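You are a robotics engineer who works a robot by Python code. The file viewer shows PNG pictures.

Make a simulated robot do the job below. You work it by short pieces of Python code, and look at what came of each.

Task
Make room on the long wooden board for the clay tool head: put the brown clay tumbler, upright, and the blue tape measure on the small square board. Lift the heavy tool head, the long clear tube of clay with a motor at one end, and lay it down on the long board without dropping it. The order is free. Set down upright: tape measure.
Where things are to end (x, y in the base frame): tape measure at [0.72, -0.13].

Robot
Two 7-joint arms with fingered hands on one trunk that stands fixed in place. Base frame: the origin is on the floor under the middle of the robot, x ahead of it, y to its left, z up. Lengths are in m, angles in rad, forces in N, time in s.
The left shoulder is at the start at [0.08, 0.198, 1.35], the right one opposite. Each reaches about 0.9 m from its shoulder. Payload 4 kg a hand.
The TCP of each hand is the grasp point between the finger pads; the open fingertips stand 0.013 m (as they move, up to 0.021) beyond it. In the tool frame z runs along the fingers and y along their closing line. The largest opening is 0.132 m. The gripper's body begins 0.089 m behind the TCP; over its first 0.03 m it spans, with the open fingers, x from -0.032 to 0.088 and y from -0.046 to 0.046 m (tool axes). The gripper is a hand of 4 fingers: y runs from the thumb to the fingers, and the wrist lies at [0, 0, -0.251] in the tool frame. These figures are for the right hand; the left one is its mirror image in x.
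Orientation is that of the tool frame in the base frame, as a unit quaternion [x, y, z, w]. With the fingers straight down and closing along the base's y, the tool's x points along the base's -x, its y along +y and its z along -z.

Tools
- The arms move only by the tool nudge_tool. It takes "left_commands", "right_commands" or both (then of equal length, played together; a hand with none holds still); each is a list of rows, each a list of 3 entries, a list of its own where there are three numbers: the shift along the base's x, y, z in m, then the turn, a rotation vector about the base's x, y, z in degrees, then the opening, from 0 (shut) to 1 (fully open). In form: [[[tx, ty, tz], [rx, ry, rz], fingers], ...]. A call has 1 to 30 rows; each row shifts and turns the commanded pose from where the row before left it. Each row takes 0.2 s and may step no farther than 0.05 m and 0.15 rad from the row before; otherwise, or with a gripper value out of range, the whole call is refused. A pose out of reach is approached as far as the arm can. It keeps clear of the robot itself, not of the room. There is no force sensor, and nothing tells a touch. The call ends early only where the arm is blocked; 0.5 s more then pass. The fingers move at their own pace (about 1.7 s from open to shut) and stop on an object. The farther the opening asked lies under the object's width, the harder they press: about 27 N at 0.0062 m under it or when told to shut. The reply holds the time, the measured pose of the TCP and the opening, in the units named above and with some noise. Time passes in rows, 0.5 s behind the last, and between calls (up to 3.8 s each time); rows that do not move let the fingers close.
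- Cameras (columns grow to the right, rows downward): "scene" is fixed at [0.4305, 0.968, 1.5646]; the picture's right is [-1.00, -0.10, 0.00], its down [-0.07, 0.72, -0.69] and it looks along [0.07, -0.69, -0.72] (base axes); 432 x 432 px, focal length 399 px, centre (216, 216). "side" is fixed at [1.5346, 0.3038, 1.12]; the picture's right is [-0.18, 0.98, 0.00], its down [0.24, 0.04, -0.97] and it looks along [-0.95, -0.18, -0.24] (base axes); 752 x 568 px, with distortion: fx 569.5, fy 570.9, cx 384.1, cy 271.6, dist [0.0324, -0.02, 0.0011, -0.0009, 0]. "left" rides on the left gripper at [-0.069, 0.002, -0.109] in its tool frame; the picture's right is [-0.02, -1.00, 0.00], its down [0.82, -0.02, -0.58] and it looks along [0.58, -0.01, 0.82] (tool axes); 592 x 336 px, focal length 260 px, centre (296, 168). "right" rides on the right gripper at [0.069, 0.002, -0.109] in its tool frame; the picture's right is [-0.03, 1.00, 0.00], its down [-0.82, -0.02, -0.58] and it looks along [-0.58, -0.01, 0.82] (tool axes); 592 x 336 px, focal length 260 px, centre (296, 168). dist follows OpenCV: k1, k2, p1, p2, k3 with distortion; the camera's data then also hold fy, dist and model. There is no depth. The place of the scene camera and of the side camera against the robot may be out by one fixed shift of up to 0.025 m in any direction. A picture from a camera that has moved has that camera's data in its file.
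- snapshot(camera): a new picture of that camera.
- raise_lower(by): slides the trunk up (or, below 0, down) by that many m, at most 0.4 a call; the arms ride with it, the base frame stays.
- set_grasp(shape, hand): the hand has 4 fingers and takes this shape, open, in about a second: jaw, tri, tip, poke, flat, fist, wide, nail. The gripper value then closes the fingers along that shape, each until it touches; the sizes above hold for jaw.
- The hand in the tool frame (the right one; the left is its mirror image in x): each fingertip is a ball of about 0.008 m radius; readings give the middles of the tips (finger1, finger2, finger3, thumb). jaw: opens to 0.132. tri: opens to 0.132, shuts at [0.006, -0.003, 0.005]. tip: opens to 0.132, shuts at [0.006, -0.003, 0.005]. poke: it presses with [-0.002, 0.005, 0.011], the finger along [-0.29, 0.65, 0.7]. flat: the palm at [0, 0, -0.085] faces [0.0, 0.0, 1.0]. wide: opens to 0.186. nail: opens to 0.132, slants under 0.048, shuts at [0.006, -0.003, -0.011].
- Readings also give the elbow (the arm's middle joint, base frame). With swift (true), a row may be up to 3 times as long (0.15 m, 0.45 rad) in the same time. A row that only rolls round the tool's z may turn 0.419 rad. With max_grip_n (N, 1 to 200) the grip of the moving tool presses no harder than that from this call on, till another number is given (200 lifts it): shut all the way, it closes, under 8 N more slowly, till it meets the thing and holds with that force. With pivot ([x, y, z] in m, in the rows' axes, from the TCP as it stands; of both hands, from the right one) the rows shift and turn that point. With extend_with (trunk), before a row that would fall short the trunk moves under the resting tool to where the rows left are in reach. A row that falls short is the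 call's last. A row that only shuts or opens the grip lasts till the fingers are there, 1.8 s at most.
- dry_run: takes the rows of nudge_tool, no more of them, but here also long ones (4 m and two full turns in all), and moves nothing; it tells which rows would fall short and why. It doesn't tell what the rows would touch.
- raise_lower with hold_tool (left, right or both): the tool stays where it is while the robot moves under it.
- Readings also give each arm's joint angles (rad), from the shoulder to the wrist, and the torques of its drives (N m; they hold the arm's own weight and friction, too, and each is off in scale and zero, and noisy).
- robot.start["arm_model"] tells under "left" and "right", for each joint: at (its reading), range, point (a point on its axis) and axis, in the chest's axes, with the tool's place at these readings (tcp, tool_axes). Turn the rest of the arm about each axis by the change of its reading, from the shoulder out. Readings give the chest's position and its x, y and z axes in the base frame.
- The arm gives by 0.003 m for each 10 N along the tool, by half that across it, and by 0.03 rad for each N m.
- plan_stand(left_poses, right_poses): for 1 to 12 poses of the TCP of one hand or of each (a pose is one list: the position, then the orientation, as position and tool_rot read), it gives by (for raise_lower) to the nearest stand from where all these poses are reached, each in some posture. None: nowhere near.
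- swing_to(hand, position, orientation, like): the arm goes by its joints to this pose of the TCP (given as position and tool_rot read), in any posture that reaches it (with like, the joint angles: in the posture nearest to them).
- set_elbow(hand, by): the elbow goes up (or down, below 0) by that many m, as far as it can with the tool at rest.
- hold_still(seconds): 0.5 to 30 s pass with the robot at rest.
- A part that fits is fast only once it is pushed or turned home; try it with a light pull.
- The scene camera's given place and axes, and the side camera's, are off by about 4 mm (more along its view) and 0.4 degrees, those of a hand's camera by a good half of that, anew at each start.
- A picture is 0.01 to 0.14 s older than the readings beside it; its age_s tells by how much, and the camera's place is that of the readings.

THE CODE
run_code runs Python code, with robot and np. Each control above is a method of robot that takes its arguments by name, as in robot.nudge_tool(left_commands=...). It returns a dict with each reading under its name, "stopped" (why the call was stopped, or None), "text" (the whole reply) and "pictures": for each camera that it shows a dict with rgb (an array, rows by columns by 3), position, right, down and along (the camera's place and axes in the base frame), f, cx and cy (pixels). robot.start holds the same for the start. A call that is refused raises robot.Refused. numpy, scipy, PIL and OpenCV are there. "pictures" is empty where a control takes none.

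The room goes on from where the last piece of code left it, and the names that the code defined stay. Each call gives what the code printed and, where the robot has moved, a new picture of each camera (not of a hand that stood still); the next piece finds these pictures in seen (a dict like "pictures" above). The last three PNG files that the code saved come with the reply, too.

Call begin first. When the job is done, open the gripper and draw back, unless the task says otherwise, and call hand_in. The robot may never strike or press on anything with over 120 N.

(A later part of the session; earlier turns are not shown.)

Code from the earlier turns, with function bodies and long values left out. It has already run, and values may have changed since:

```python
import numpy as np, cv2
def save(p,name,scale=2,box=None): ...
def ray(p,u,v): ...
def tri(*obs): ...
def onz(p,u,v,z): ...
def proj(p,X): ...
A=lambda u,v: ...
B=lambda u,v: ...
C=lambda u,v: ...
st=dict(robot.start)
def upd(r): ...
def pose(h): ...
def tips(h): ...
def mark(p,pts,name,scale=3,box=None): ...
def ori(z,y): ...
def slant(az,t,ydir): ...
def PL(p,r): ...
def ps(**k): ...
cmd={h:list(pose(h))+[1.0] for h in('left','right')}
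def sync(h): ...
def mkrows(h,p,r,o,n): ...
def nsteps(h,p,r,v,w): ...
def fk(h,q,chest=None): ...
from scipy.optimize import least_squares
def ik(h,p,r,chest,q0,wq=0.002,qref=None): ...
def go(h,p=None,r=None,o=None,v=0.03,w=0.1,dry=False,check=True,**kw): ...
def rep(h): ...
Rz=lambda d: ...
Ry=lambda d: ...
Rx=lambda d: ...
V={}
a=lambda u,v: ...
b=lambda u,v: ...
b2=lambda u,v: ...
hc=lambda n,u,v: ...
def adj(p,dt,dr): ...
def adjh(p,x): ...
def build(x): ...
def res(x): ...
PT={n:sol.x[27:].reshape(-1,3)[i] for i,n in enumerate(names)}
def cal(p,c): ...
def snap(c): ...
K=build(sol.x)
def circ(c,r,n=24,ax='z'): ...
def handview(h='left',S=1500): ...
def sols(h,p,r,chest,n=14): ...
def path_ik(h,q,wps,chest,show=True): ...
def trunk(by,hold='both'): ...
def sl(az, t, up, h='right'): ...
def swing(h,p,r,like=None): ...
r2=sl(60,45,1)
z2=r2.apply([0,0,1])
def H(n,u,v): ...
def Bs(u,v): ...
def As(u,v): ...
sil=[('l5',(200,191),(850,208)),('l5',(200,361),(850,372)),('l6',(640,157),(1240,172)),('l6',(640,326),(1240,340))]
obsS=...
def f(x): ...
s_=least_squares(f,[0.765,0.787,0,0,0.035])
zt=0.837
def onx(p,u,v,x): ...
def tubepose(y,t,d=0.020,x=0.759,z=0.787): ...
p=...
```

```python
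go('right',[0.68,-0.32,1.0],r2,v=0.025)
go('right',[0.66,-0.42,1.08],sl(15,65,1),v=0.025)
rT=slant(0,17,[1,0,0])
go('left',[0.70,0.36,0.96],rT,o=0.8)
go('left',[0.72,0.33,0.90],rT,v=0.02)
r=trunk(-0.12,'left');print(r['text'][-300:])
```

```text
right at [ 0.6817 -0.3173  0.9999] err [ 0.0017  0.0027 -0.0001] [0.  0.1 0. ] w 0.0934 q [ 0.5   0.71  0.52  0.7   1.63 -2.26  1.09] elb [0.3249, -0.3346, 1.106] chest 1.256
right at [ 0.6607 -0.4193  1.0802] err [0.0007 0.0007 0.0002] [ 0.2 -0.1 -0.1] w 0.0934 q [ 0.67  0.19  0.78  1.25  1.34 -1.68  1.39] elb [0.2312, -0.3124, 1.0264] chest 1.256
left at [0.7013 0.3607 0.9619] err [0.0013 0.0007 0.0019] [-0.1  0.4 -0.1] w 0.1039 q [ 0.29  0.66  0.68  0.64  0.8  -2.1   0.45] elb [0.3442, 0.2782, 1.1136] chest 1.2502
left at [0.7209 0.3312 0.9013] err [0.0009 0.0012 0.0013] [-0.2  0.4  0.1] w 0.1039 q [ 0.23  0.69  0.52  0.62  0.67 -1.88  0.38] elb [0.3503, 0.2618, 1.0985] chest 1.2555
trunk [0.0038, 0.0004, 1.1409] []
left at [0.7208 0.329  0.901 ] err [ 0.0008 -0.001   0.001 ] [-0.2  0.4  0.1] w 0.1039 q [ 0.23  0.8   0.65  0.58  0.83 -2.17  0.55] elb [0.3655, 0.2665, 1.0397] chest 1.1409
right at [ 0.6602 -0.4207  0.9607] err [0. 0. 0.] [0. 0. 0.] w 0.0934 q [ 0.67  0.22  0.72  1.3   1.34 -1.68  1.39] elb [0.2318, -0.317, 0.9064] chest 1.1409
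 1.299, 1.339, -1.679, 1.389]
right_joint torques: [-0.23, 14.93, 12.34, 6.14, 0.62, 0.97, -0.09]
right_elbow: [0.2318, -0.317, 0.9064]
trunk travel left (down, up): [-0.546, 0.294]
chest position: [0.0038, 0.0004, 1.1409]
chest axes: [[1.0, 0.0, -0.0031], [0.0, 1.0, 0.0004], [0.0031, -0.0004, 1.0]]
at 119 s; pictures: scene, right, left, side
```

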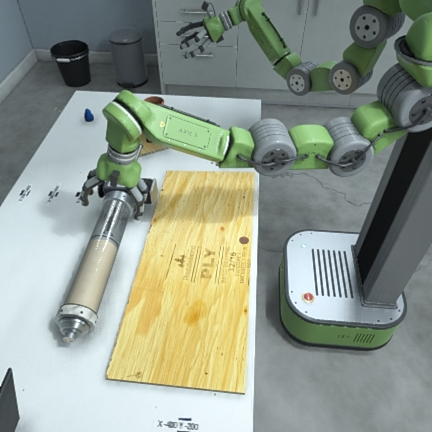

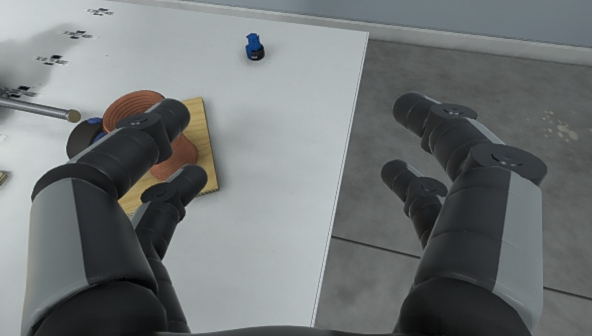

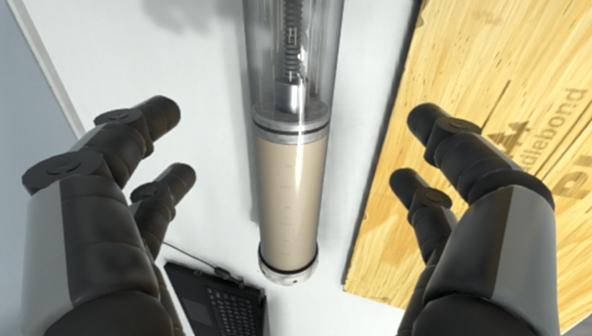

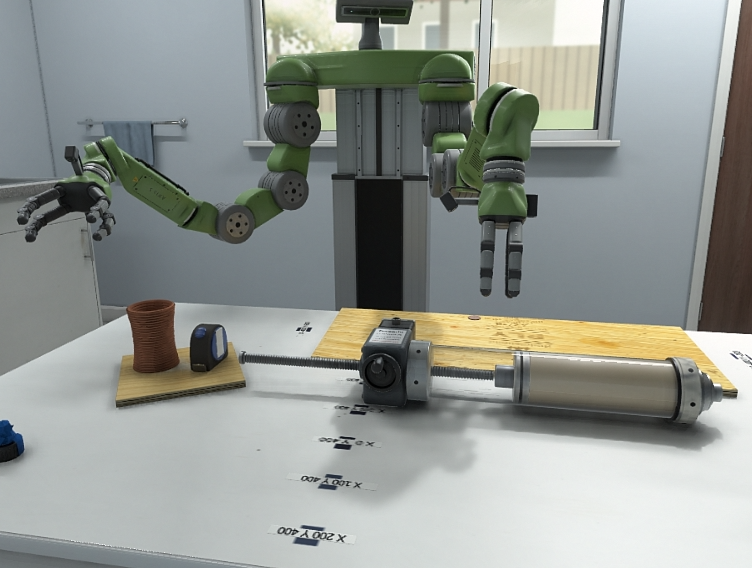

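```python
r=trunk(-0.05,'left')
for t in(13,15,17):
    p,r=tubepose(0.33,t,0.02);print(t);go('left',p,r,dry=True)
p,r=tubepose(0.33,17,-0.06)
go('left',p,r,v=0.015)
pic=snap('left')
pts=[]
for y in(0.26,0.30,0.33,0.36,0.45,0.55):pts+=list(circ([0.759,y,0.787],0.0375,16,'y'))
mark(pic,pts,'a.png',2.5)
```

```text
trunk [0.003, 0.0001, 1.0923] []
left at [0.7206 0.3292 0.9008] err [ 0.0006 -0.0008  0.0008] [-0.1  0.3  0.1] w 0.1039 q [ 0.23  0.89  0.68  0.53  0.9  -2.27  0.62] elb [0.3696, 0.2682, 1.0218] chest 1.0923
right at [ 0.6604 -0.4207  0.91  ] err [0. 0. 0.] [0. 0. 0.] w 0.0934 q [ 0.67  0.23  0.69  1.32  1.34 -1.68  1.4 ] elb [0.2314, -0.3163, 0.8584] chest 1.0923
13
every row is in reach
left fingertips at the last pose, as now bent (base frame): [[0.825, 0.313, 0.777], [0.825, 0.349, 0.777], [0.706, 0.349, 0.749], [0.707, 0.313, 0.75]]
15
every row is in reach
left fingertips at the last pose, as now bent (base frame): [[0.825, 0.313, 0.78], [0.825, 0.349, 0.78], [0.707, 0.349, 0.747], [0.708, 0.313, 0.748]]
17
every row is in reach
left fingertips at the last pose, as now bent (base frame): [[0.826, 0.313, 0.782], [0.826, 0.349, 0.782], [0.709, 0.349, 0.745], [0.71, 0.313, 0.747]]
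left at [0.7427 0.3308 0.8449] err [0.0012 0.0008 0.0005] [-0.2  0.2  0.1] w 0.1039 q [ 0.22  0.93  0.5   0.54  0.76 -2.06  0.49] elb [0.3801, 0.2634, 1.0038] chest 1.0923
at 122 s; pictures: scene, right, left, side, a.png
```

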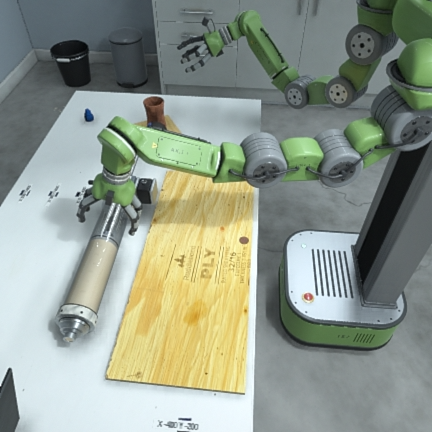

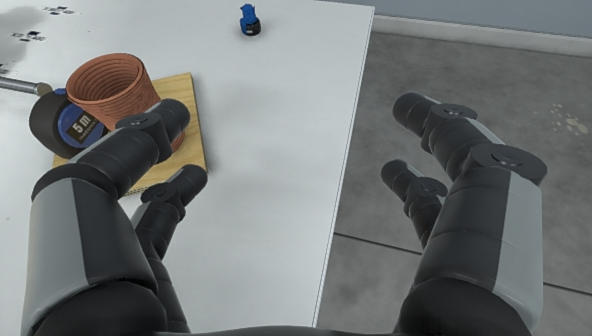

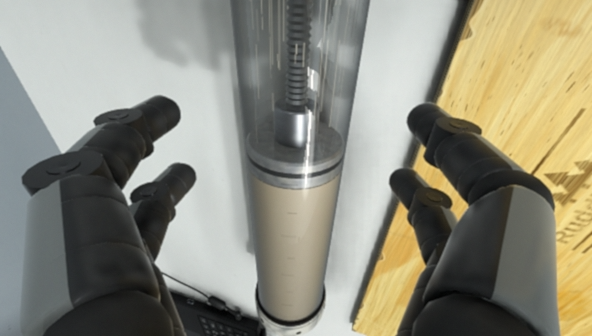

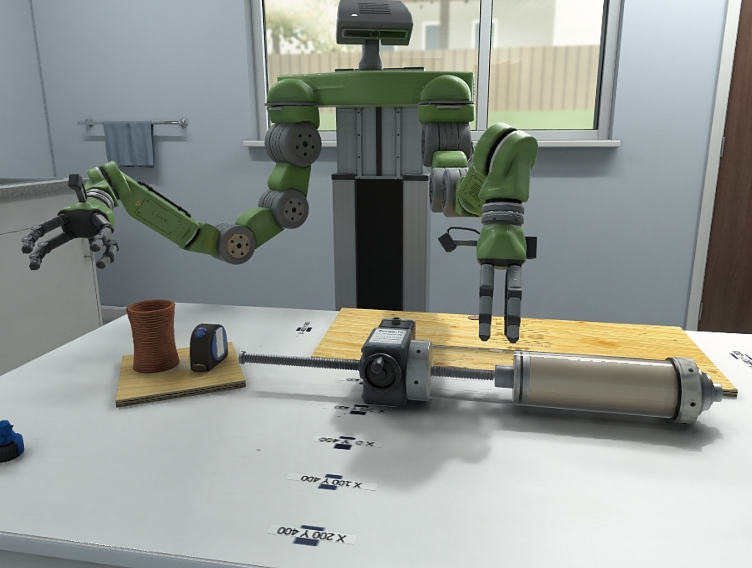

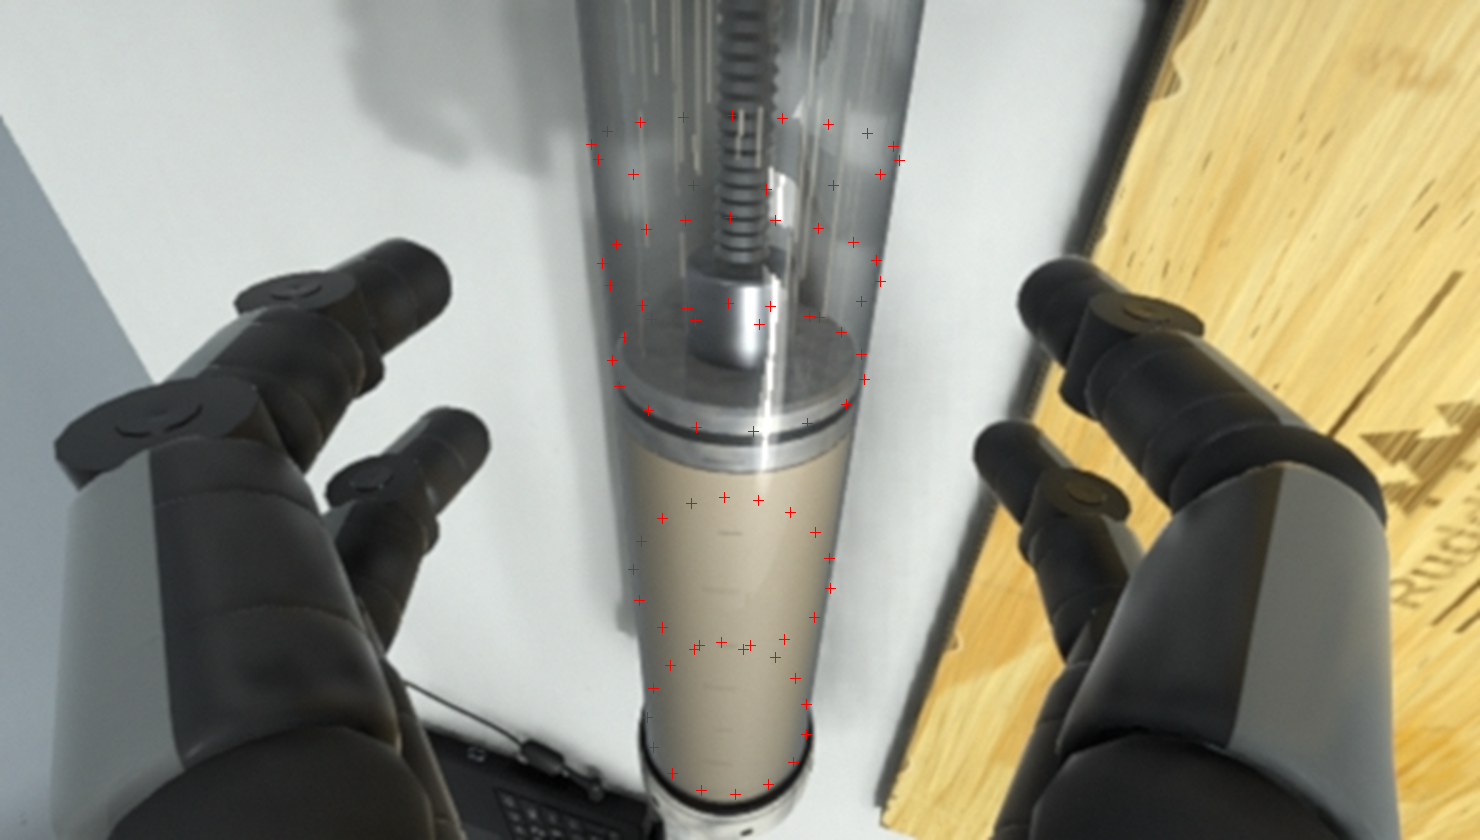

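```python
TT=14;YG=0.33
def tq(h='left',n=4):
    a=[]
    for i in range(n):
        upd(robot.hold_still(seconds=0.5));a.append(st[h+'_joint torques'])
    return np.mean(a,0)
p,r=tubepose(YG,TT,-0.04);go('left',p,r,o=0.72,v=0.01)
p,r=tubepose(YG,TT,0.006);go('left',p,r,v=0.008)
print(tips('left').round(4))
go('left',o=0.65)
p,r=tubepose(YG,TT,0.017);go('left',p,r,v=0.004)
print(tips('left').round(4))
T0=tq();print(T0.round(2))
save(snap('scene'),'a.png',8,(60,170,170,280));save(snap('side'),'b.png',5,(420,280,600,430))
```

```text
left at [0.7511 0.3313 0.8266] err [0.0018 0.0013 0.0008] [0.1 0.1 0. ] w 0.0908 q [ 0.22  1.07  0.35  0.44  0.7  -1.98  0.44] elb [0.3894, 0.2667, 1.0217] chest 1.0923
left at [0.7616 0.3307 0.7814] err [0.0011 0.0007 0.0002] [0.2 0.  0. ] w 0.0942 q [ 0.21  1.15  0.17  0.41  0.61 -1.79  0.35] elb [0.3953, 0.2651, 1.0193] chest 1.0923
[[0.8175 0.3129 0.7901]
 [0.8161 0.3495 0.7891]
 [0.7093 0.3479 0.7635]
 [0.7087 0.3123 0.7626]]
left at [0.7615 0.3292 0.7818] err [ 0.001  -0.0008  0.0006] [0.2 0.  0. ] w 0.0835 q [ 0.21  1.15  0.17  0.4   0.61 -1.79  0.35] elb [0.396, 0.2642, 1.019] chest 1.0923
left at [0.7638 0.3316 0.7731] err [0.0007 0.0016 0.0026] [0.1 0.1 0. ] w 0.0845 q [ 0.21  1.2   0.1   0.38  0.58 -1.73  0.32] elb [0.4008, 0.2649, 1.0199] chest 1.0923
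[[0.814  0.3136 0.7796]
 [0.8146 0.3499 0.7804]
 [0.7157 0.3499 0.757 ]
 [0.7158 0.3132 0.7554]]
[ 1.44 21.33 13.22  6.65  0.1   0.15 -0.11]
at 129 s; pictures: scene, left, side, a.png, b.png
```

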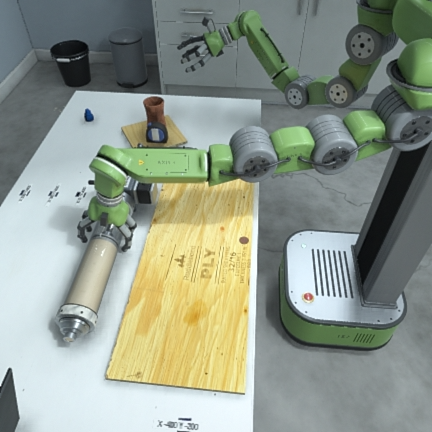

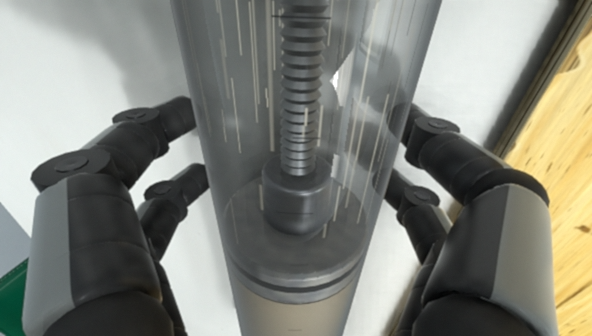

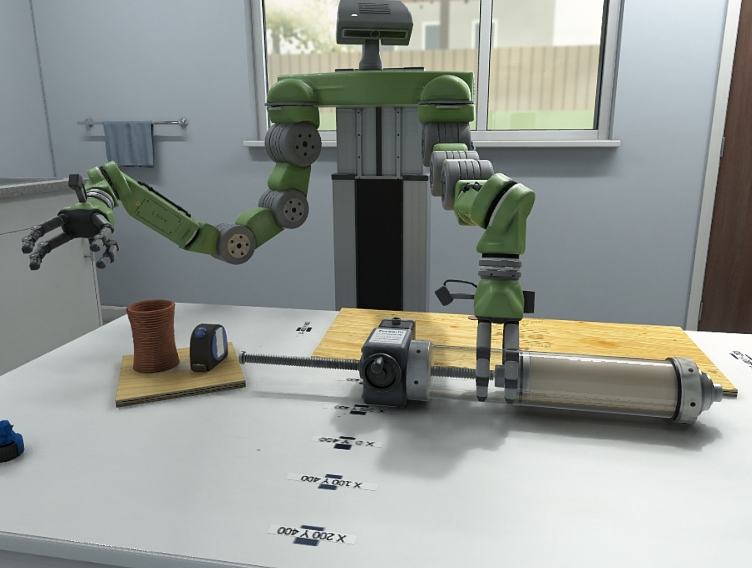

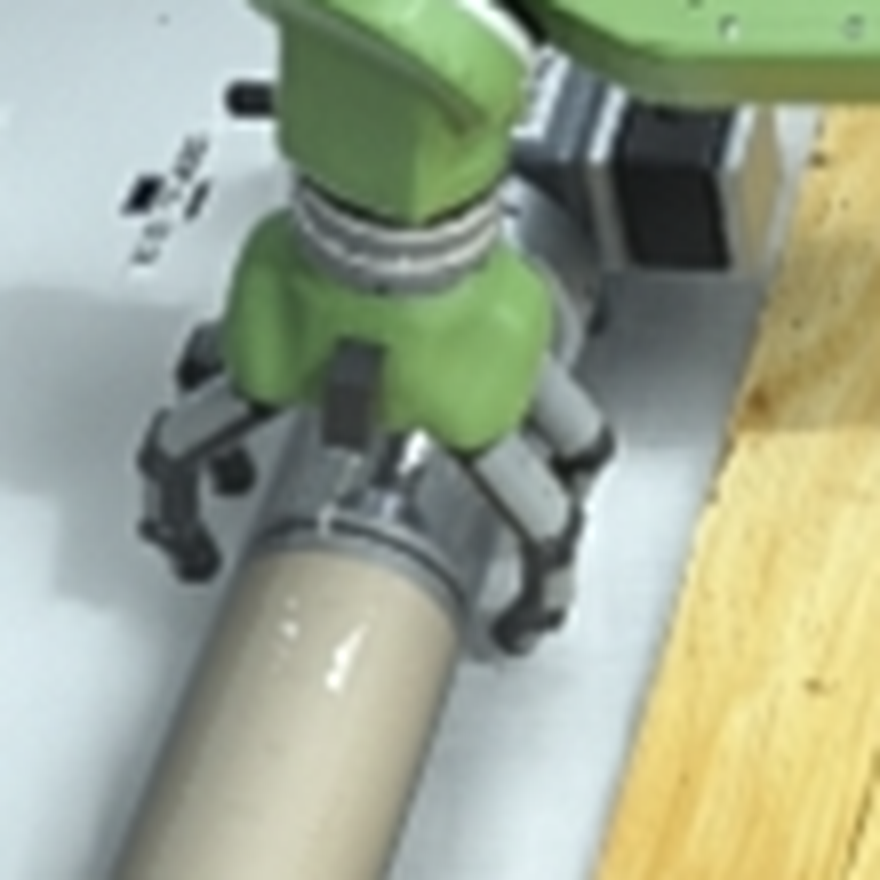

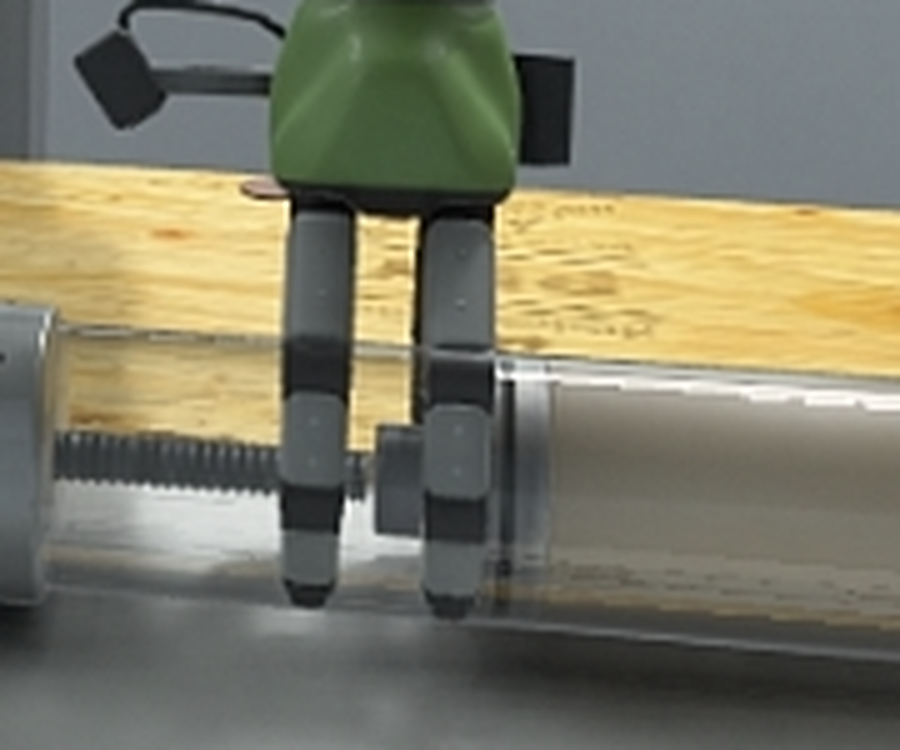

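```python
p,r=tubepose(YG,TT,0.021,x=0.758);go('left',p,r,v=0.002)
print(tips('left').round(4))
T0=tq();print(T0.round(2))
go('left',o=0.0,max_grip_n=200)
T1=tq();print(T1.round(2),st['left_width'],st['left_fingertips']);rep('left')
print(tips('left').round(4))
S0={c:snap(c) for c in('side','scene','left')}
save(S0['scene'],'a.png',8,(60,170,170,280));save(S0['side'],'b.png',5,(420,280,600,430))
```

```text
left at [0.7634 0.3322 0.7671] err [0.0003 0.0022 0.0005] [0.2 0.  0. ] w 0.0845 q [ 0.21  1.19  0.1   0.38  0.58 -1.72  0.31] elb [0.3986, 0.2657, 1.0201] chest 1.0923
[[0.8136 0.3142 0.7737]
 [0.8142 0.3505 0.7745]
 [0.7153 0.3505 0.751 ]
 [0.7155 0.3138 0.7494]]
[ 1.37 21.42 13.14  6.57  0.09  0.16 -0.11]
left at [0.7631 0.3321 0.7653] err [ 0.      0.0021 -0.0013] [ 0.  -0.1  0. ] w 0.0572 q [ 0.21  1.18  0.11  0.39  0.58 -1.72  0.31] elb [0.4019, 0.2657, 1.0146] chest 1.0922
[ 1.34 25.   16.38  8.87  0.05  1.   -0.05] 0.0567 [[-0.0187, 0.036, 0.0055], [0.0182, 0.0361, 0.0052], [0.0183, -0.0352, 0.0045], [-0.0184, -0.0358, 0.0043]]
left at [0.7633 0.3321 0.7652] err [ 0.0002  0.0021 -0.0014] [-0.2 -0.5 -0.1] w 0.0567 q [ 0.21  1.17  0.11  0.4   0.58 -1.72  0.31] elb [0.3979, 0.2678, 1.0117] chest 1.0923
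[[0.7995 0.3133 0.7689]
 [0.7996 0.3502 0.7691]
 [0.7304 0.3504 0.752 ]
 [0.7297 0.3137 0.7521]]
at 136 s; pictures: scene, left, side, a.png, b.png
```

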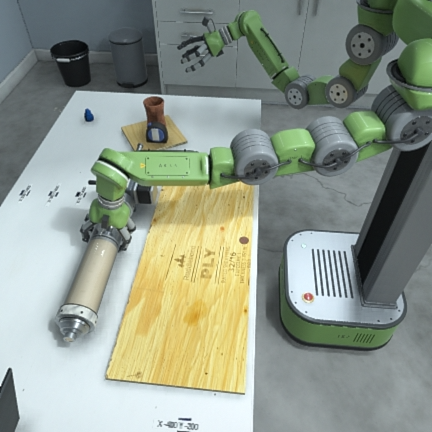

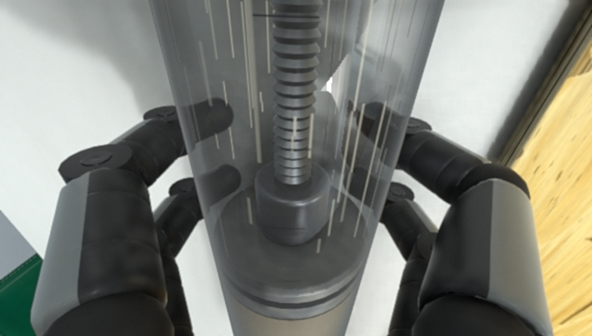

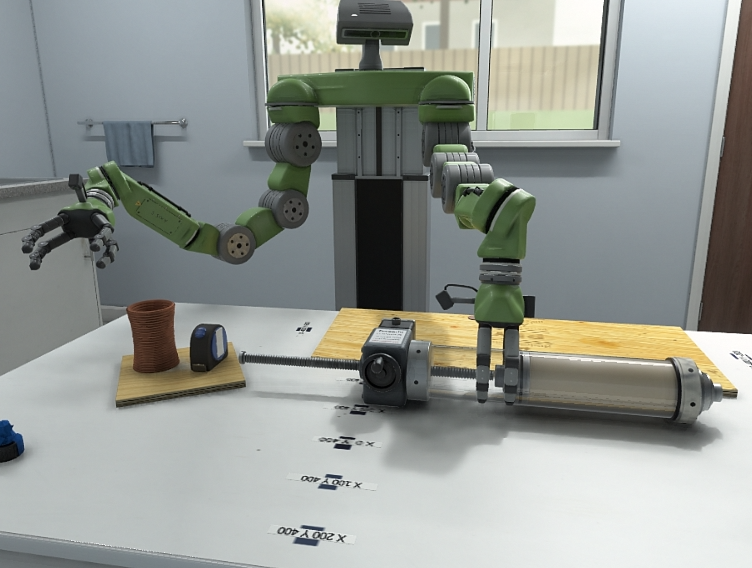

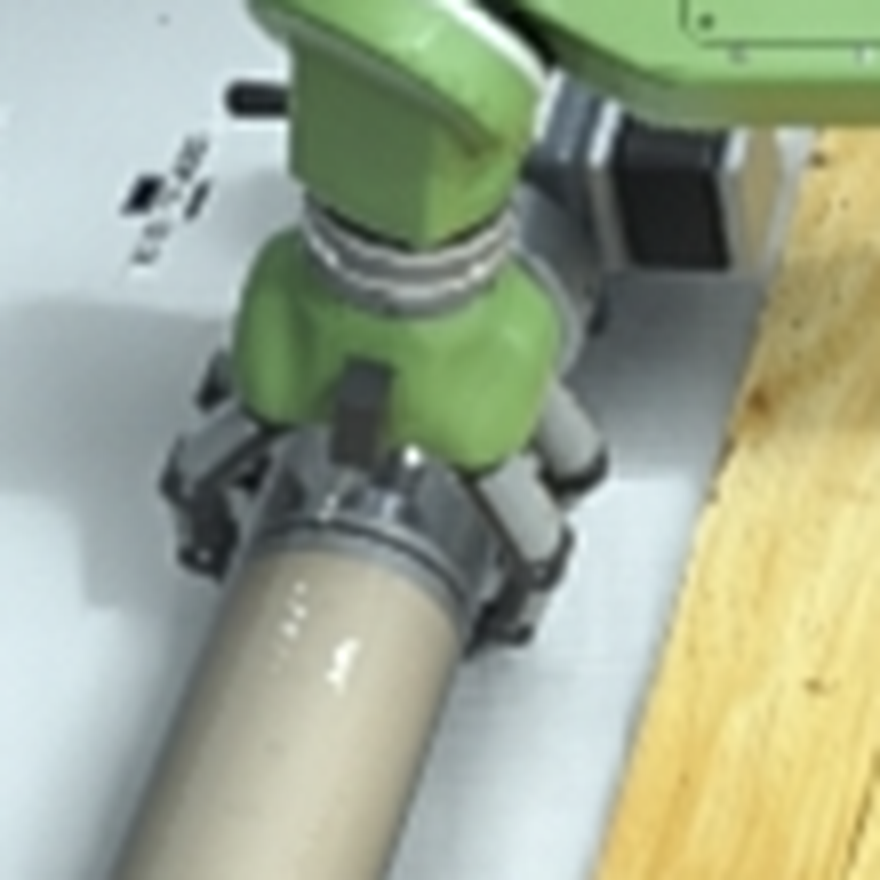

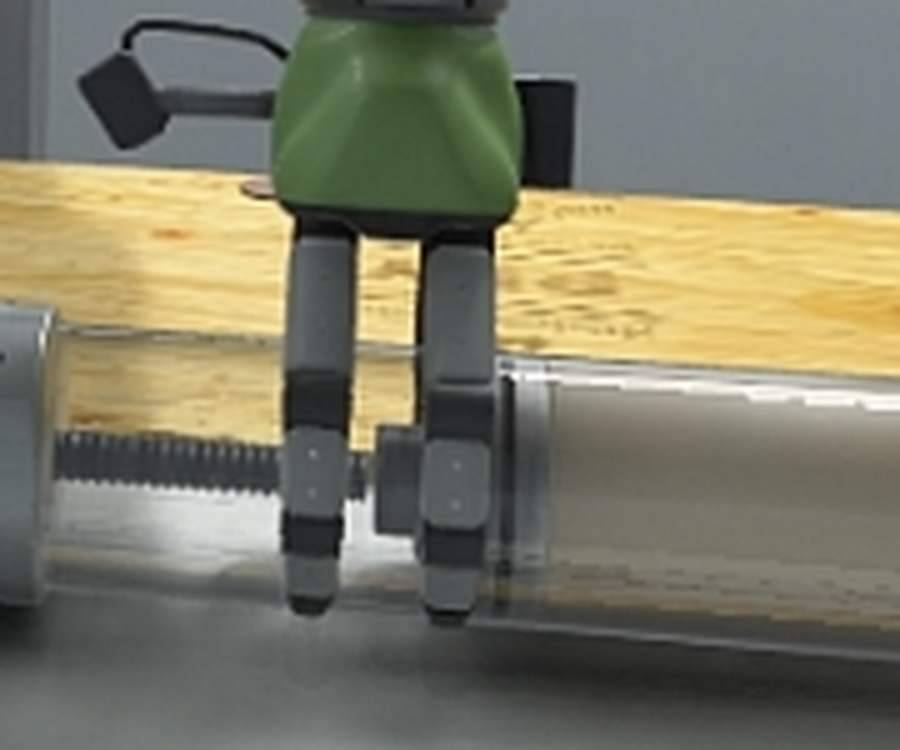

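```python
def track(p0,p1,u,v,hw=10,hh=10,s=30):
    g0=cv2.cvtColor(p0['rgb'],cv2.COLOR_RGB2GRAY).astype(np.float32);g1=cv2.cvtColor(p1['rgb'],cv2.COLOR_RGB2GRAY).astype(np.float32)
    t=cv2.resize(g0[v-hh:v+hh,u-hw:u+hw],None,fx=4,fy=4,interpolation=cv2.INTER_CUBIC)
    x0=max(0,u-hw-s);y0=max(0,v-hh-s)
    w=cv2.resize(g1[y0:v+hh+s,x0:u+hw+s],None,fx=4,fy=4,interpolation=cv2.INTER_CUBIC)
    m=cv2.matchTemplate(w,t,cv2.TM_CCOEFF_NORMED);_,mx,_,loc=cv2.minMaxLoc(m)
    return np.array([x0+loc[0]/4-(u-hw),y0+loc[1]/4-(v-hh)]),round(mx,2)
def load(T,T0,h='left'):
    p,r,pts,ax=fk(h,st[h+'_joint angles']);c=p+r.apply([0,0,-0.022])
    d=T-T0
    # unknown: Fz(down), Mx, My, Fx, Fy, Mz  (wrench on hand at tube centre)
    J=np.array([np.r_[np.cross(ax[i],c-pts[i]),ax[i]] for i in range(7)])
    W=1/np.array([0.3,0.6,0.45,0.3,0.1,0.1,0.05])
    reg=np.diag(1/np.array([3,3,100,3,3,0.3]))
    w=np.linalg.lstsq(np.vstack([-J*W[:,None],reg]),np.r_[d*W,np.zeros(6)],rcond=None)[0]
    return w.round(2),(-J@w-d).round(2)
def ends():
    s=snap('side')
    out=[]
    for nm,u,v,hw,hh in(('gearbox',380,369,16,16),('cap',692,390,10,22)):
        d,m=track(S0['side'],s,u,v,hw,hh);out.append((nm,(d*np.array([1,-1])*0.75/570*1000).round(1),m))
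    return out
pg=cmd['left'][0].copy()
for dz in(0.004,0.008,0.012,0.016):
    go('left',pg+[0,0,dz],v=0.002)
    T=tq(n=2);print('  ',T.round(2),load(T,T0),st['left_width'],ends())
    if st['left_width']>0.064:break
```

```text
left at [0.7633 0.3321 0.7653] err [ 0.0002  0.0021 -0.0053] [-0.2 -0.4 -0.1] w 0.0568 q [ 0.21  1.16  0.12  0.4   0.58 -1.73  0.31] elb [0.3979, 0.265, 1.0133] chest 1.0928
   [ 1.440e+00  2.824e+01  1.859e+01  1.034e+01  2.000e-02  1.040e+00
 -4.000e-02] (array([-0.49,  0.  , -8.8 , -0.29,  0.5 , -0.15]), array([ 0.02, -0.06, -0.08,  0.09,  0.01, -0.01, -0.  ])) 0.0568 [('gearbox', array([ 0., -0.]), 1.0), ('cap', array([ 0., -0.]), 0.99)]
left at [0.7633 0.3321 0.7655] err [ 0.0002  0.0021 -0.0091] [-0.2 -0.2 -0.3] w 0.0568 q [ 0.21  1.15  0.13  0.4   0.59 -1.74  0.32] elb [0.3991, 0.2644, 1.0134] chest 1.0934
   [ 1.83 31.24 21.18 11.82 -0.    0.96 -0.04] (array([ -0.02,  -0.5 , -14.01,  -0.2 ,   0.23,  -0.12]), array([ 0.  ,  0.11, -0.26,  0.12,  0.01, -0.01, -0.  ])) 0.0568 [('gearbox', array([ 0., -0.]), 0.99), ('cap', array([ 0., -0.]), 0.99)]
left at [0.7646 0.3335 0.7655] err [ 0.0015  0.0035 -0.0131] [-0.2  0.1 -0.2] w 0.0573 q [ 0.21  1.15  0.14  0.4   0.59 -1.74  0.32] elb [0.3981, 0.2644, 1.0122] chest 1.0935
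   [ 2.220e+00  3.702e+01  2.541e+01  1.448e+01 -3.000e-02  1.230e+00
 -3.000e-02] (array([ -0.45,  -1.16, -22.04,  -0.15,   0.03,  -0.12]), array([-0.01, -0.18, -0.28,  0.29,  0.01, -0.02, -0.  ])) 0.0573 [('gearbox', array([ 0. , -0.7]), 0.97), ('cap', array([ 0.3, -0.7]), 0.98)]
left at [0.7659 0.332  0.7674] err [ 0.0028  0.002  -0.0152] [-0.2  0.4 -0. ] w 0.0573 q [ 0.21  1.17  0.13  0.39  0.59 -1.74  0.32] elb [0.3995, 0.2659, 1.0185] chest 1.0926
   [ 2.55 44.73 31.47 18.45 -0.08  1.5  -0.2 ] (array([-1.000e-02, -1.760e+00, -3.348e+01, -1.800e-01, -4.000e-02,
        4.000e-02]), array([-0.03, -0.14, -0.37,  0.33,  0.01, -0.02,  0.  ])) 0.0573 [('gearbox', array([ 0.7, -1.6]), 0.96), ('cap', array([ 2. , -1.3]), 0.96)]
at 143 s; pictures: scene, side
```

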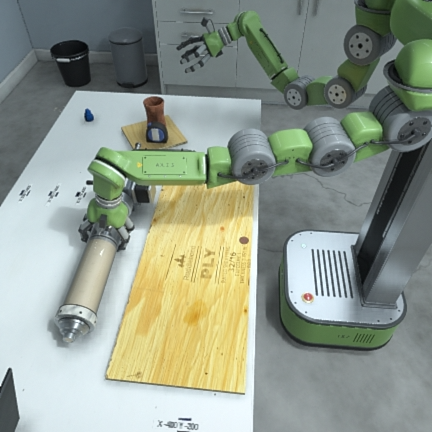

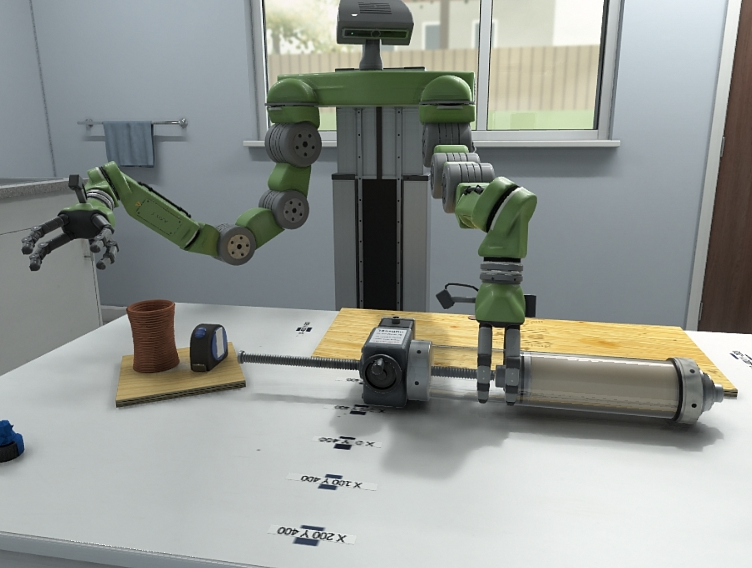

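```python
np.set_printoptions(suppress=True,linewidth=160)
for dz in(0.019,0.022,0.025,0.028):
    go('left',pg+[0,0,dz],v=0.002)
    T=tq(n=2);w,_=load(T,T0);print('  ',T.round(2),w,st['left_width'],ends())
    if st['left_width']>0.064 or w[2]<-40:break
save(snap('side'),'b.png',3,(220,280,752,440))
```

```text
left at [0.7669 0.3317 0.7691] err [ 0.0038  0.0017 -0.0165] [-0.2  0.4 -0. ] w 0.0573 q [ 0.21  1.17  0.14  0.39  0.6  -1.75  0.33] elb [0.3965, 0.2695, 1.021] chest 1.0927
   [ 1.44 44.8  31.76 18.64  0.32  1.6  -0.15] [  0.03  -0.08 -34.23  -0.17  -0.11  -0.  ] 0.0573 [('gearbox', array([1.3, 2.6]), 0.97), ('cap', array([ 2.6, -1.3]), 0.95)]
left at [0.7672 0.3319 0.7721] err [ 0.0041  0.0019 -0.0165] [-0.5  0.4  0.1] w 0.0572 q [ 0.22  1.17  0.14  0.39  0.6  -1.76  0.33] elb [0.3994, 0.2674, 1.0217] chest 1.0927
   [ 1.1  45.78 32.61 19.11  0.38  1.64 -0.14] [ -0.02   0.44 -35.79  -0.26  -0.1   -0.03] 0.0572 [('gearbox', array([ 3.3, 20.7]), 0.94), ('cap', array([ 4.3, -1.3]), 0.78)]
left at [0.7649 0.3305 0.7861] err [ 0.0018  0.0005 -0.0055] [-0.6  0.8 -0.2] w 0.0572 q [ 0.22  1.17  0.18  0.38  0.62 -1.8   0.35] elb [0.3964, 0.2663, 1.0256] chest 1.0933
   [ 1.72 45.99 32.86 19.21 -0.16  1.36 -0.28] [  0.23  -0.49 -36.06  -0.58  -0.14   0.03] 0.0572 [('gearbox', array([ 4.3, 25. ]), 0.93), ('cap', array([ 4.9, -1. ]), 0.76)]
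left at [0.7652 0.3313 0.7878] err [ 0.0021  0.0013 -0.0068] [-0.6  0.8 -0.1] w 0.0572 q [ 0.22  1.17  0.19  0.38  0.62 -1.81  0.35] elb [0.3998, 0.268, 1.0249] chest 1.0933
   [ 0.53 46.27 33.05 19.39  0.16  1.5  -0.28] [ -0.1    1.19 -36.54  -0.66  -0.17   0.01] 0.0572 [('gearbox', array([ 4.9, 28.6]), 0.92), ('cap', array([ 5.3, -1. ]), 0.72)]
at 150 s; pictures: scene, left, side, b.png
```

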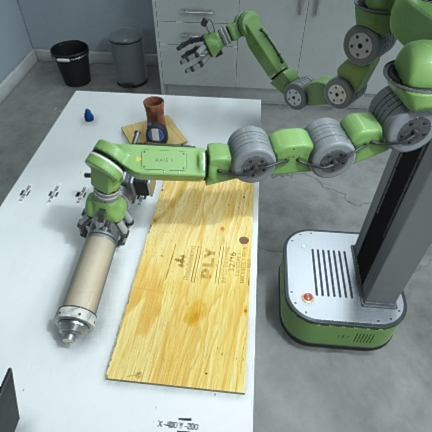

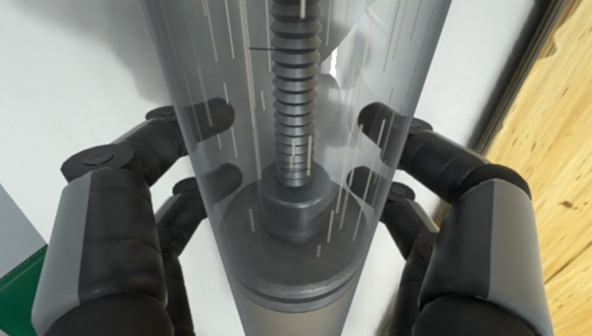

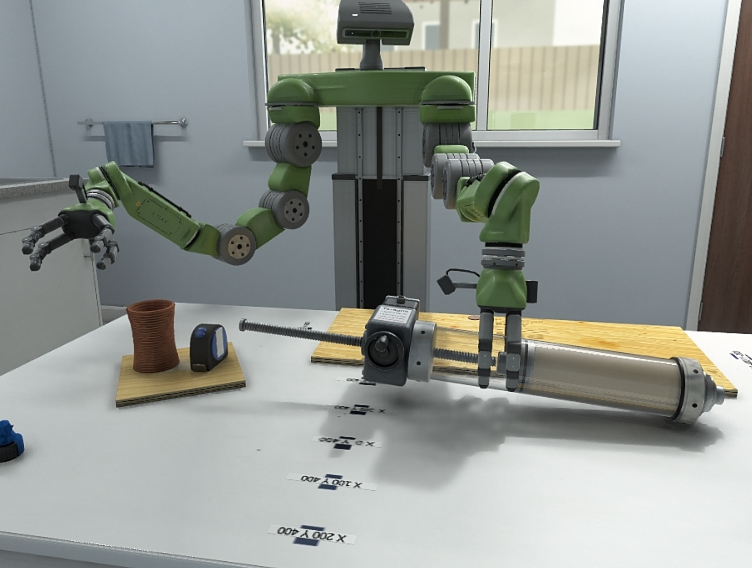

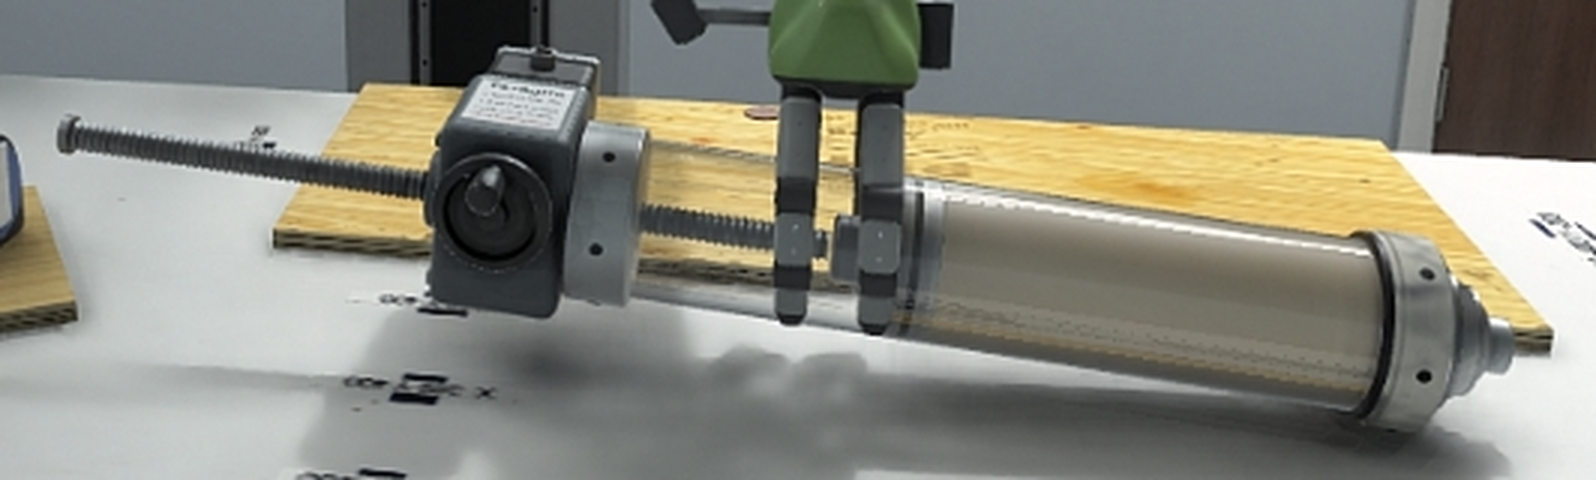

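```python
z=0.028
for i in range(14):
    z-=0.003
    go('left',pg+[-0.001,0,z],v=0.0015,check=False)
    T=tq(n=1);w,_=load(T,T0);print('  ',round(z,3),w,st['left_width'],ends())
    if w[2]>-8:break
save(snap('side'),'b.png',3,(220,280,752,440))
```

```text
left at [0.7643 0.3309 0.7844] err [ 0.0022  0.0009 -0.0072] [-0.3  0.8 -0.3] w 0.0569 q [ 0.21  1.15  0.2   0.39  0.62 -1.81  0.35] elb [0.3976, 0.2647, 1.0221] chest 1.0933
   0.025 [  0.22  -1.2  -35.58  -0.56  -0.27  -0.13] 0.0569 [('gearbox', array([ 3.6, 24.7]), 0.93), ('cap', array([ 3.9, -1. ]), 0.76)]
left at [0.7639 0.3317 0.7825] err [ 0.0018  0.0017 -0.0061] [-0.1  0.7 -0.4] w 0.0569 q [ 0.21  1.14  0.2   0.39  0.62 -1.81  0.35] elb [0.3982, 0.2649, 1.0233] chest 1.0933
   0.022 [  0.4   -1.07 -34.98  -0.53  -0.17  -0.12] 0.0569 [('gearbox', array([ 3. , 21.4]), 0.95), ('cap', array([ 3.6, -1. ]), 0.79)]
left at [0.7646 0.3315 0.7805] err [ 0.0025  0.0015 -0.0051] [ 0.1  0.8 -0.2] w 0.0569 q [ 0.21  1.15  0.19  0.39  0.61 -1.8   0.35] elb [0.3971, 0.2667, 1.0211] chest 1.0933
   0.019 [  0.09  -1.29 -34.65  -0.34  -0.2   -0.07] 0.0569 [('gearbox', array([ 3.6, 17.1]), 0.94), ('cap', array([ 3.9, -1. ]), 0.83)]
left at [0.7639 0.3313 0.7769] err [ 0.0018  0.0013 -0.0057] [ 0.3  0.8 -0.2] w 0.057 q [ 0.21  1.15  0.18  0.39  0.6  -1.79  0.34] elb [0.3988, 0.2649, 1.0192] chest 1.0915
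   0.016 [  0.37  -1.22 -34.44  -0.33  -0.17  -0.1 ] 0.057 [('gearbox', array([ 2.3, 13.2]), 0.97), ('cap', array([ 3.3, -1.3]), 0.87)]
left at [0.764  0.3308 0.7732] err [ 0.0019  0.0008 -0.0064] [ 0.4  0.7 -0.2] w 0.057 q [ 0.21  1.15  0.18  0.39  0.6  -1.78  0.34] elb [0.3977, 0.2651, 1.0167] chest 1.0915
   0.013 [  0.61  -0.96 -34.25  -0.22  -0.07  -0.07] 0.057 [('gearbox', array([1.6, 9.2]), 0.96), ('cap', array([ 2.3, -1.3]), 0.9)]
left at [0.7629 0.33   0.7715] err [ 0.0008  0.     -0.0051] [ 0.5  0.5 -0.4] w 0.0569 q [ 0.21  1.14  0.18  0.4   0.59 -1.78  0.34] elb [0.3951, 0.2616, 1.0157] chest 1.0915
   0.01 [  0.9   -1.15 -33.77  -0.05  -0.07  -0.08] 0.0569 [('gearbox', array([1.6, 5.6]), 0.96), ('cap', array([ 2.3, -1.3]), 0.92)]
left at [0.7643 0.3322 0.7675] err [ 0.0022  0.0022 -0.0061] [ 0.9  0.7 -0.3] w 0.0569 q [ 0.21  1.15  0.16  0.39  0.58 -1.76  0.33] elb [0.3975, 0.2631, 1.0165] chest 1.0915
   0.007 [  0.59  -1.96 -33.09  -0.03  -0.05  -0.06] 0.0569 [('gearbox', array([1.3, 0.7]), 0.96), ('cap', array([ 2.3, -1.6]), 0.94)]
left at [0.7653 0.3327 0.7669] err [ 0.0032  0.0027 -0.0037] [ 0.9  0.4 -0.1] w 0.0567 q [ 0.21  1.15  0.16  0.39  0.58 -1.75  0.33] elb [0.3968, 0.2663, 1.0148] chest 1.0926
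   0.004 [  0.39  -0.72 -31.32   0.     0.    -0.05] 0.0567 [('gearbox', array([ 1.3, -1.3]), 0.96), ('cap', array([ 2. , -1.3]), 0.95)]
left at [0.7656 0.3326 0.7666] err [ 0.0035  0.0026 -0.001 ] [ 0.9  0.3 -0.2] w 0.0567 q [ 0.21  1.14  0.17  0.4   0.58 -1.75  0.33] elb [0.3977, 0.2628, 1.0128] chest 1.0926
   0.001 [  0.76  -0.14 -28.7   -0.01  -0.19  -0.01] 0.0567 [('gearbox', array([ 1.3, -1.3]), 0.97), ('cap', array([ 1.6, -1. ]), 0.96)]
left at [0.7654 0.3319 0.7668] err [0.0033 0.0019 0.0022] [ 0.8  0.  -0.1] w 0.0567 q [ 0.21  1.14  0.16  0.4   0.57 -1.74  0.33] elb [0.3977, 0.2628, 1.0128] chest 1.0922
   -0.002 [  0.32   0.08 -23.78  -0.05   0.19  -0.02] 0.0567 [('gearbox', array([ 1.3, -1. ]), 0.97), ('cap', array([ 1.6, -0.7]), 0.96)]
left at [0.7657 0.3319 0.7663] err [0.0036 0.0019 0.0047] [ 0.8 -0.1 -0.1] w 0.0564 q [ 0.21  1.14  0.15  0.4   0.57 -1.73  0.32] elb [0.3986, 0.2641, 1.0133] chest 1.093
   -0.005 [  0.02   0.62 -19.04  -0.19   0.33  -0.04] 0.0564 [('gearbox', array([ 1.3, -1. ]), 0.97), ('cap', array([ 1.3, -0.3]), 0.97)]
left at [0.7643 0.3311 0.7659] err [0.0022 0.0011 0.0073] [ 0.8 -0.5 -0.1] w 0.0564 q [ 0.21  1.14  0.15  0.4   0.57 -1.73  0.32] elb [0.3966, 0.268, 1.0114] chest 1.0925
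   -0.008 [ -0.53   0.52 -16.15  -0.22   0.59  -0.04] 0.0564 [('gearbox', array([ 1.3, -0.7]), 0.97), ('cap', array([ 1.3, -0. ]), 0.98)]
left at [0.7644 0.3311 0.7655] err [0.0023 0.0011 0.0099] [ 1.  -0.6 -0.1] w 0.0564 q [ 0.21  1.14  0.14  0.4   0.56 -1.72  0.31] elb [0.3966, 0.268, 1.0114] chest 1.0932
   -0.011 [ -0.68   1.19 -11.82  -0.32   0.91  -0.06] 0.0564 [('gearbox', array([ 1.3, -0.3]), 0.97), ('cap', array([ 1.3, -0. ]), 0.98)]
left at [0.7648 0.3319 0.7658] err [0.0027 0.0019 0.0132] [ 1.  -0.6 -0.1] w 0.0566 q [ 0.21  1.15  0.14  0.39  0.56 -1.71  0.31] elb [0.397, 0.266, 1.0148] chest 1.0925
   -0.014 [-0.75  1.23 -7.29 -0.32  1.17 -0.07] 0.0566 [('gearbox', array([ 1.3, -0.3]), 0.97), ('cap', array([ 1.3, -0. ]), 0.98)]
at 169 s; pictures: scene, left, side, b.png
```

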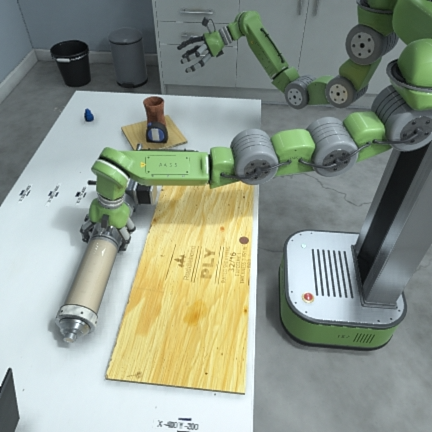

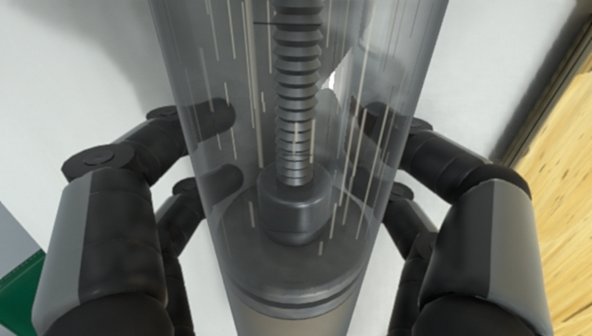

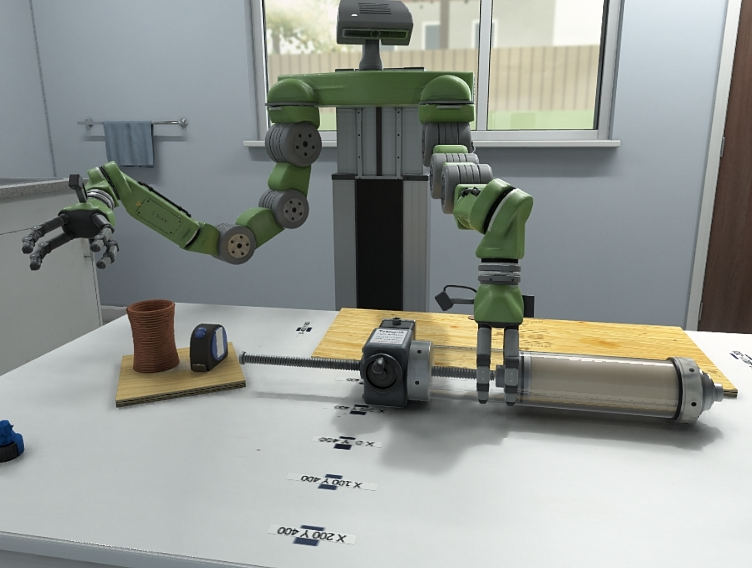

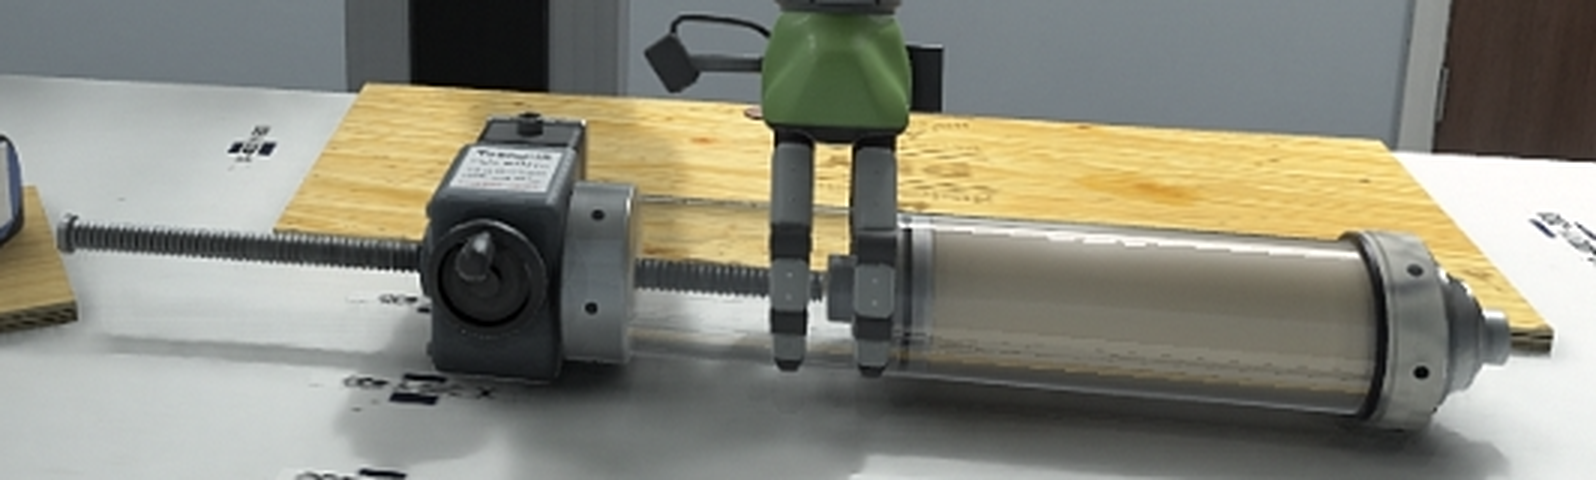

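```python
go('left',pg+[0.001,0,-0.002],v=0.003,check=False)
T=tq(n=2);print(load(T,T0)[0])
go('left',o=0.66)
T=tq(n=2);print(load(T,T0)[0],ends());rep('left');print(tips('left').round(4))
```

```text
left at [0.7671 0.333  0.7656] err [0.003 0.003 0.001] [ 0.8 -0.1  0. ] w 0.0566 q [ 0.21  1.17  0.13  0.38  0.56 -1.72  0.32] elb [0.399, 0.2649, 1.0172] chest 1.093
[ -0.4    0.2  -23.3   -0.17   0.09   0.04]
left at [0.7666 0.3303 0.7667] err [0.0025 0.0003 0.0021] [-0.2  0.2 -0. ] w 0.0866 q [ 0.21  1.22  0.07  0.35  0.57 -1.69  0.3 ] elb [0.4041, 0.2658, 1.0235] chest 1.0924
[-0.06 -0.58  2.72  0.17 -0.26  0.01] [('gearbox', array([ 1., -2.]), 0.96), ('cap', array([ 2.3, -0.7]), 0.97)]
left at [0.7655 0.3307 0.7665] err [0.0014 0.0007 0.0019] [-0.1  0.2 -0.2] w 0.0873 q [ 0.21  1.23  0.07  0.35  0.56 -1.69  0.3 ] elb [0.4008, 0.2652, 1.0246] chest 1.0924
[[0.8162 0.3125 0.7728]
 [0.8164 0.3482 0.7728]
 [0.7177 0.3489 0.7494]
 [0.7168 0.3123 0.7495]]
at 174 s; pictures: scene, left, side
```

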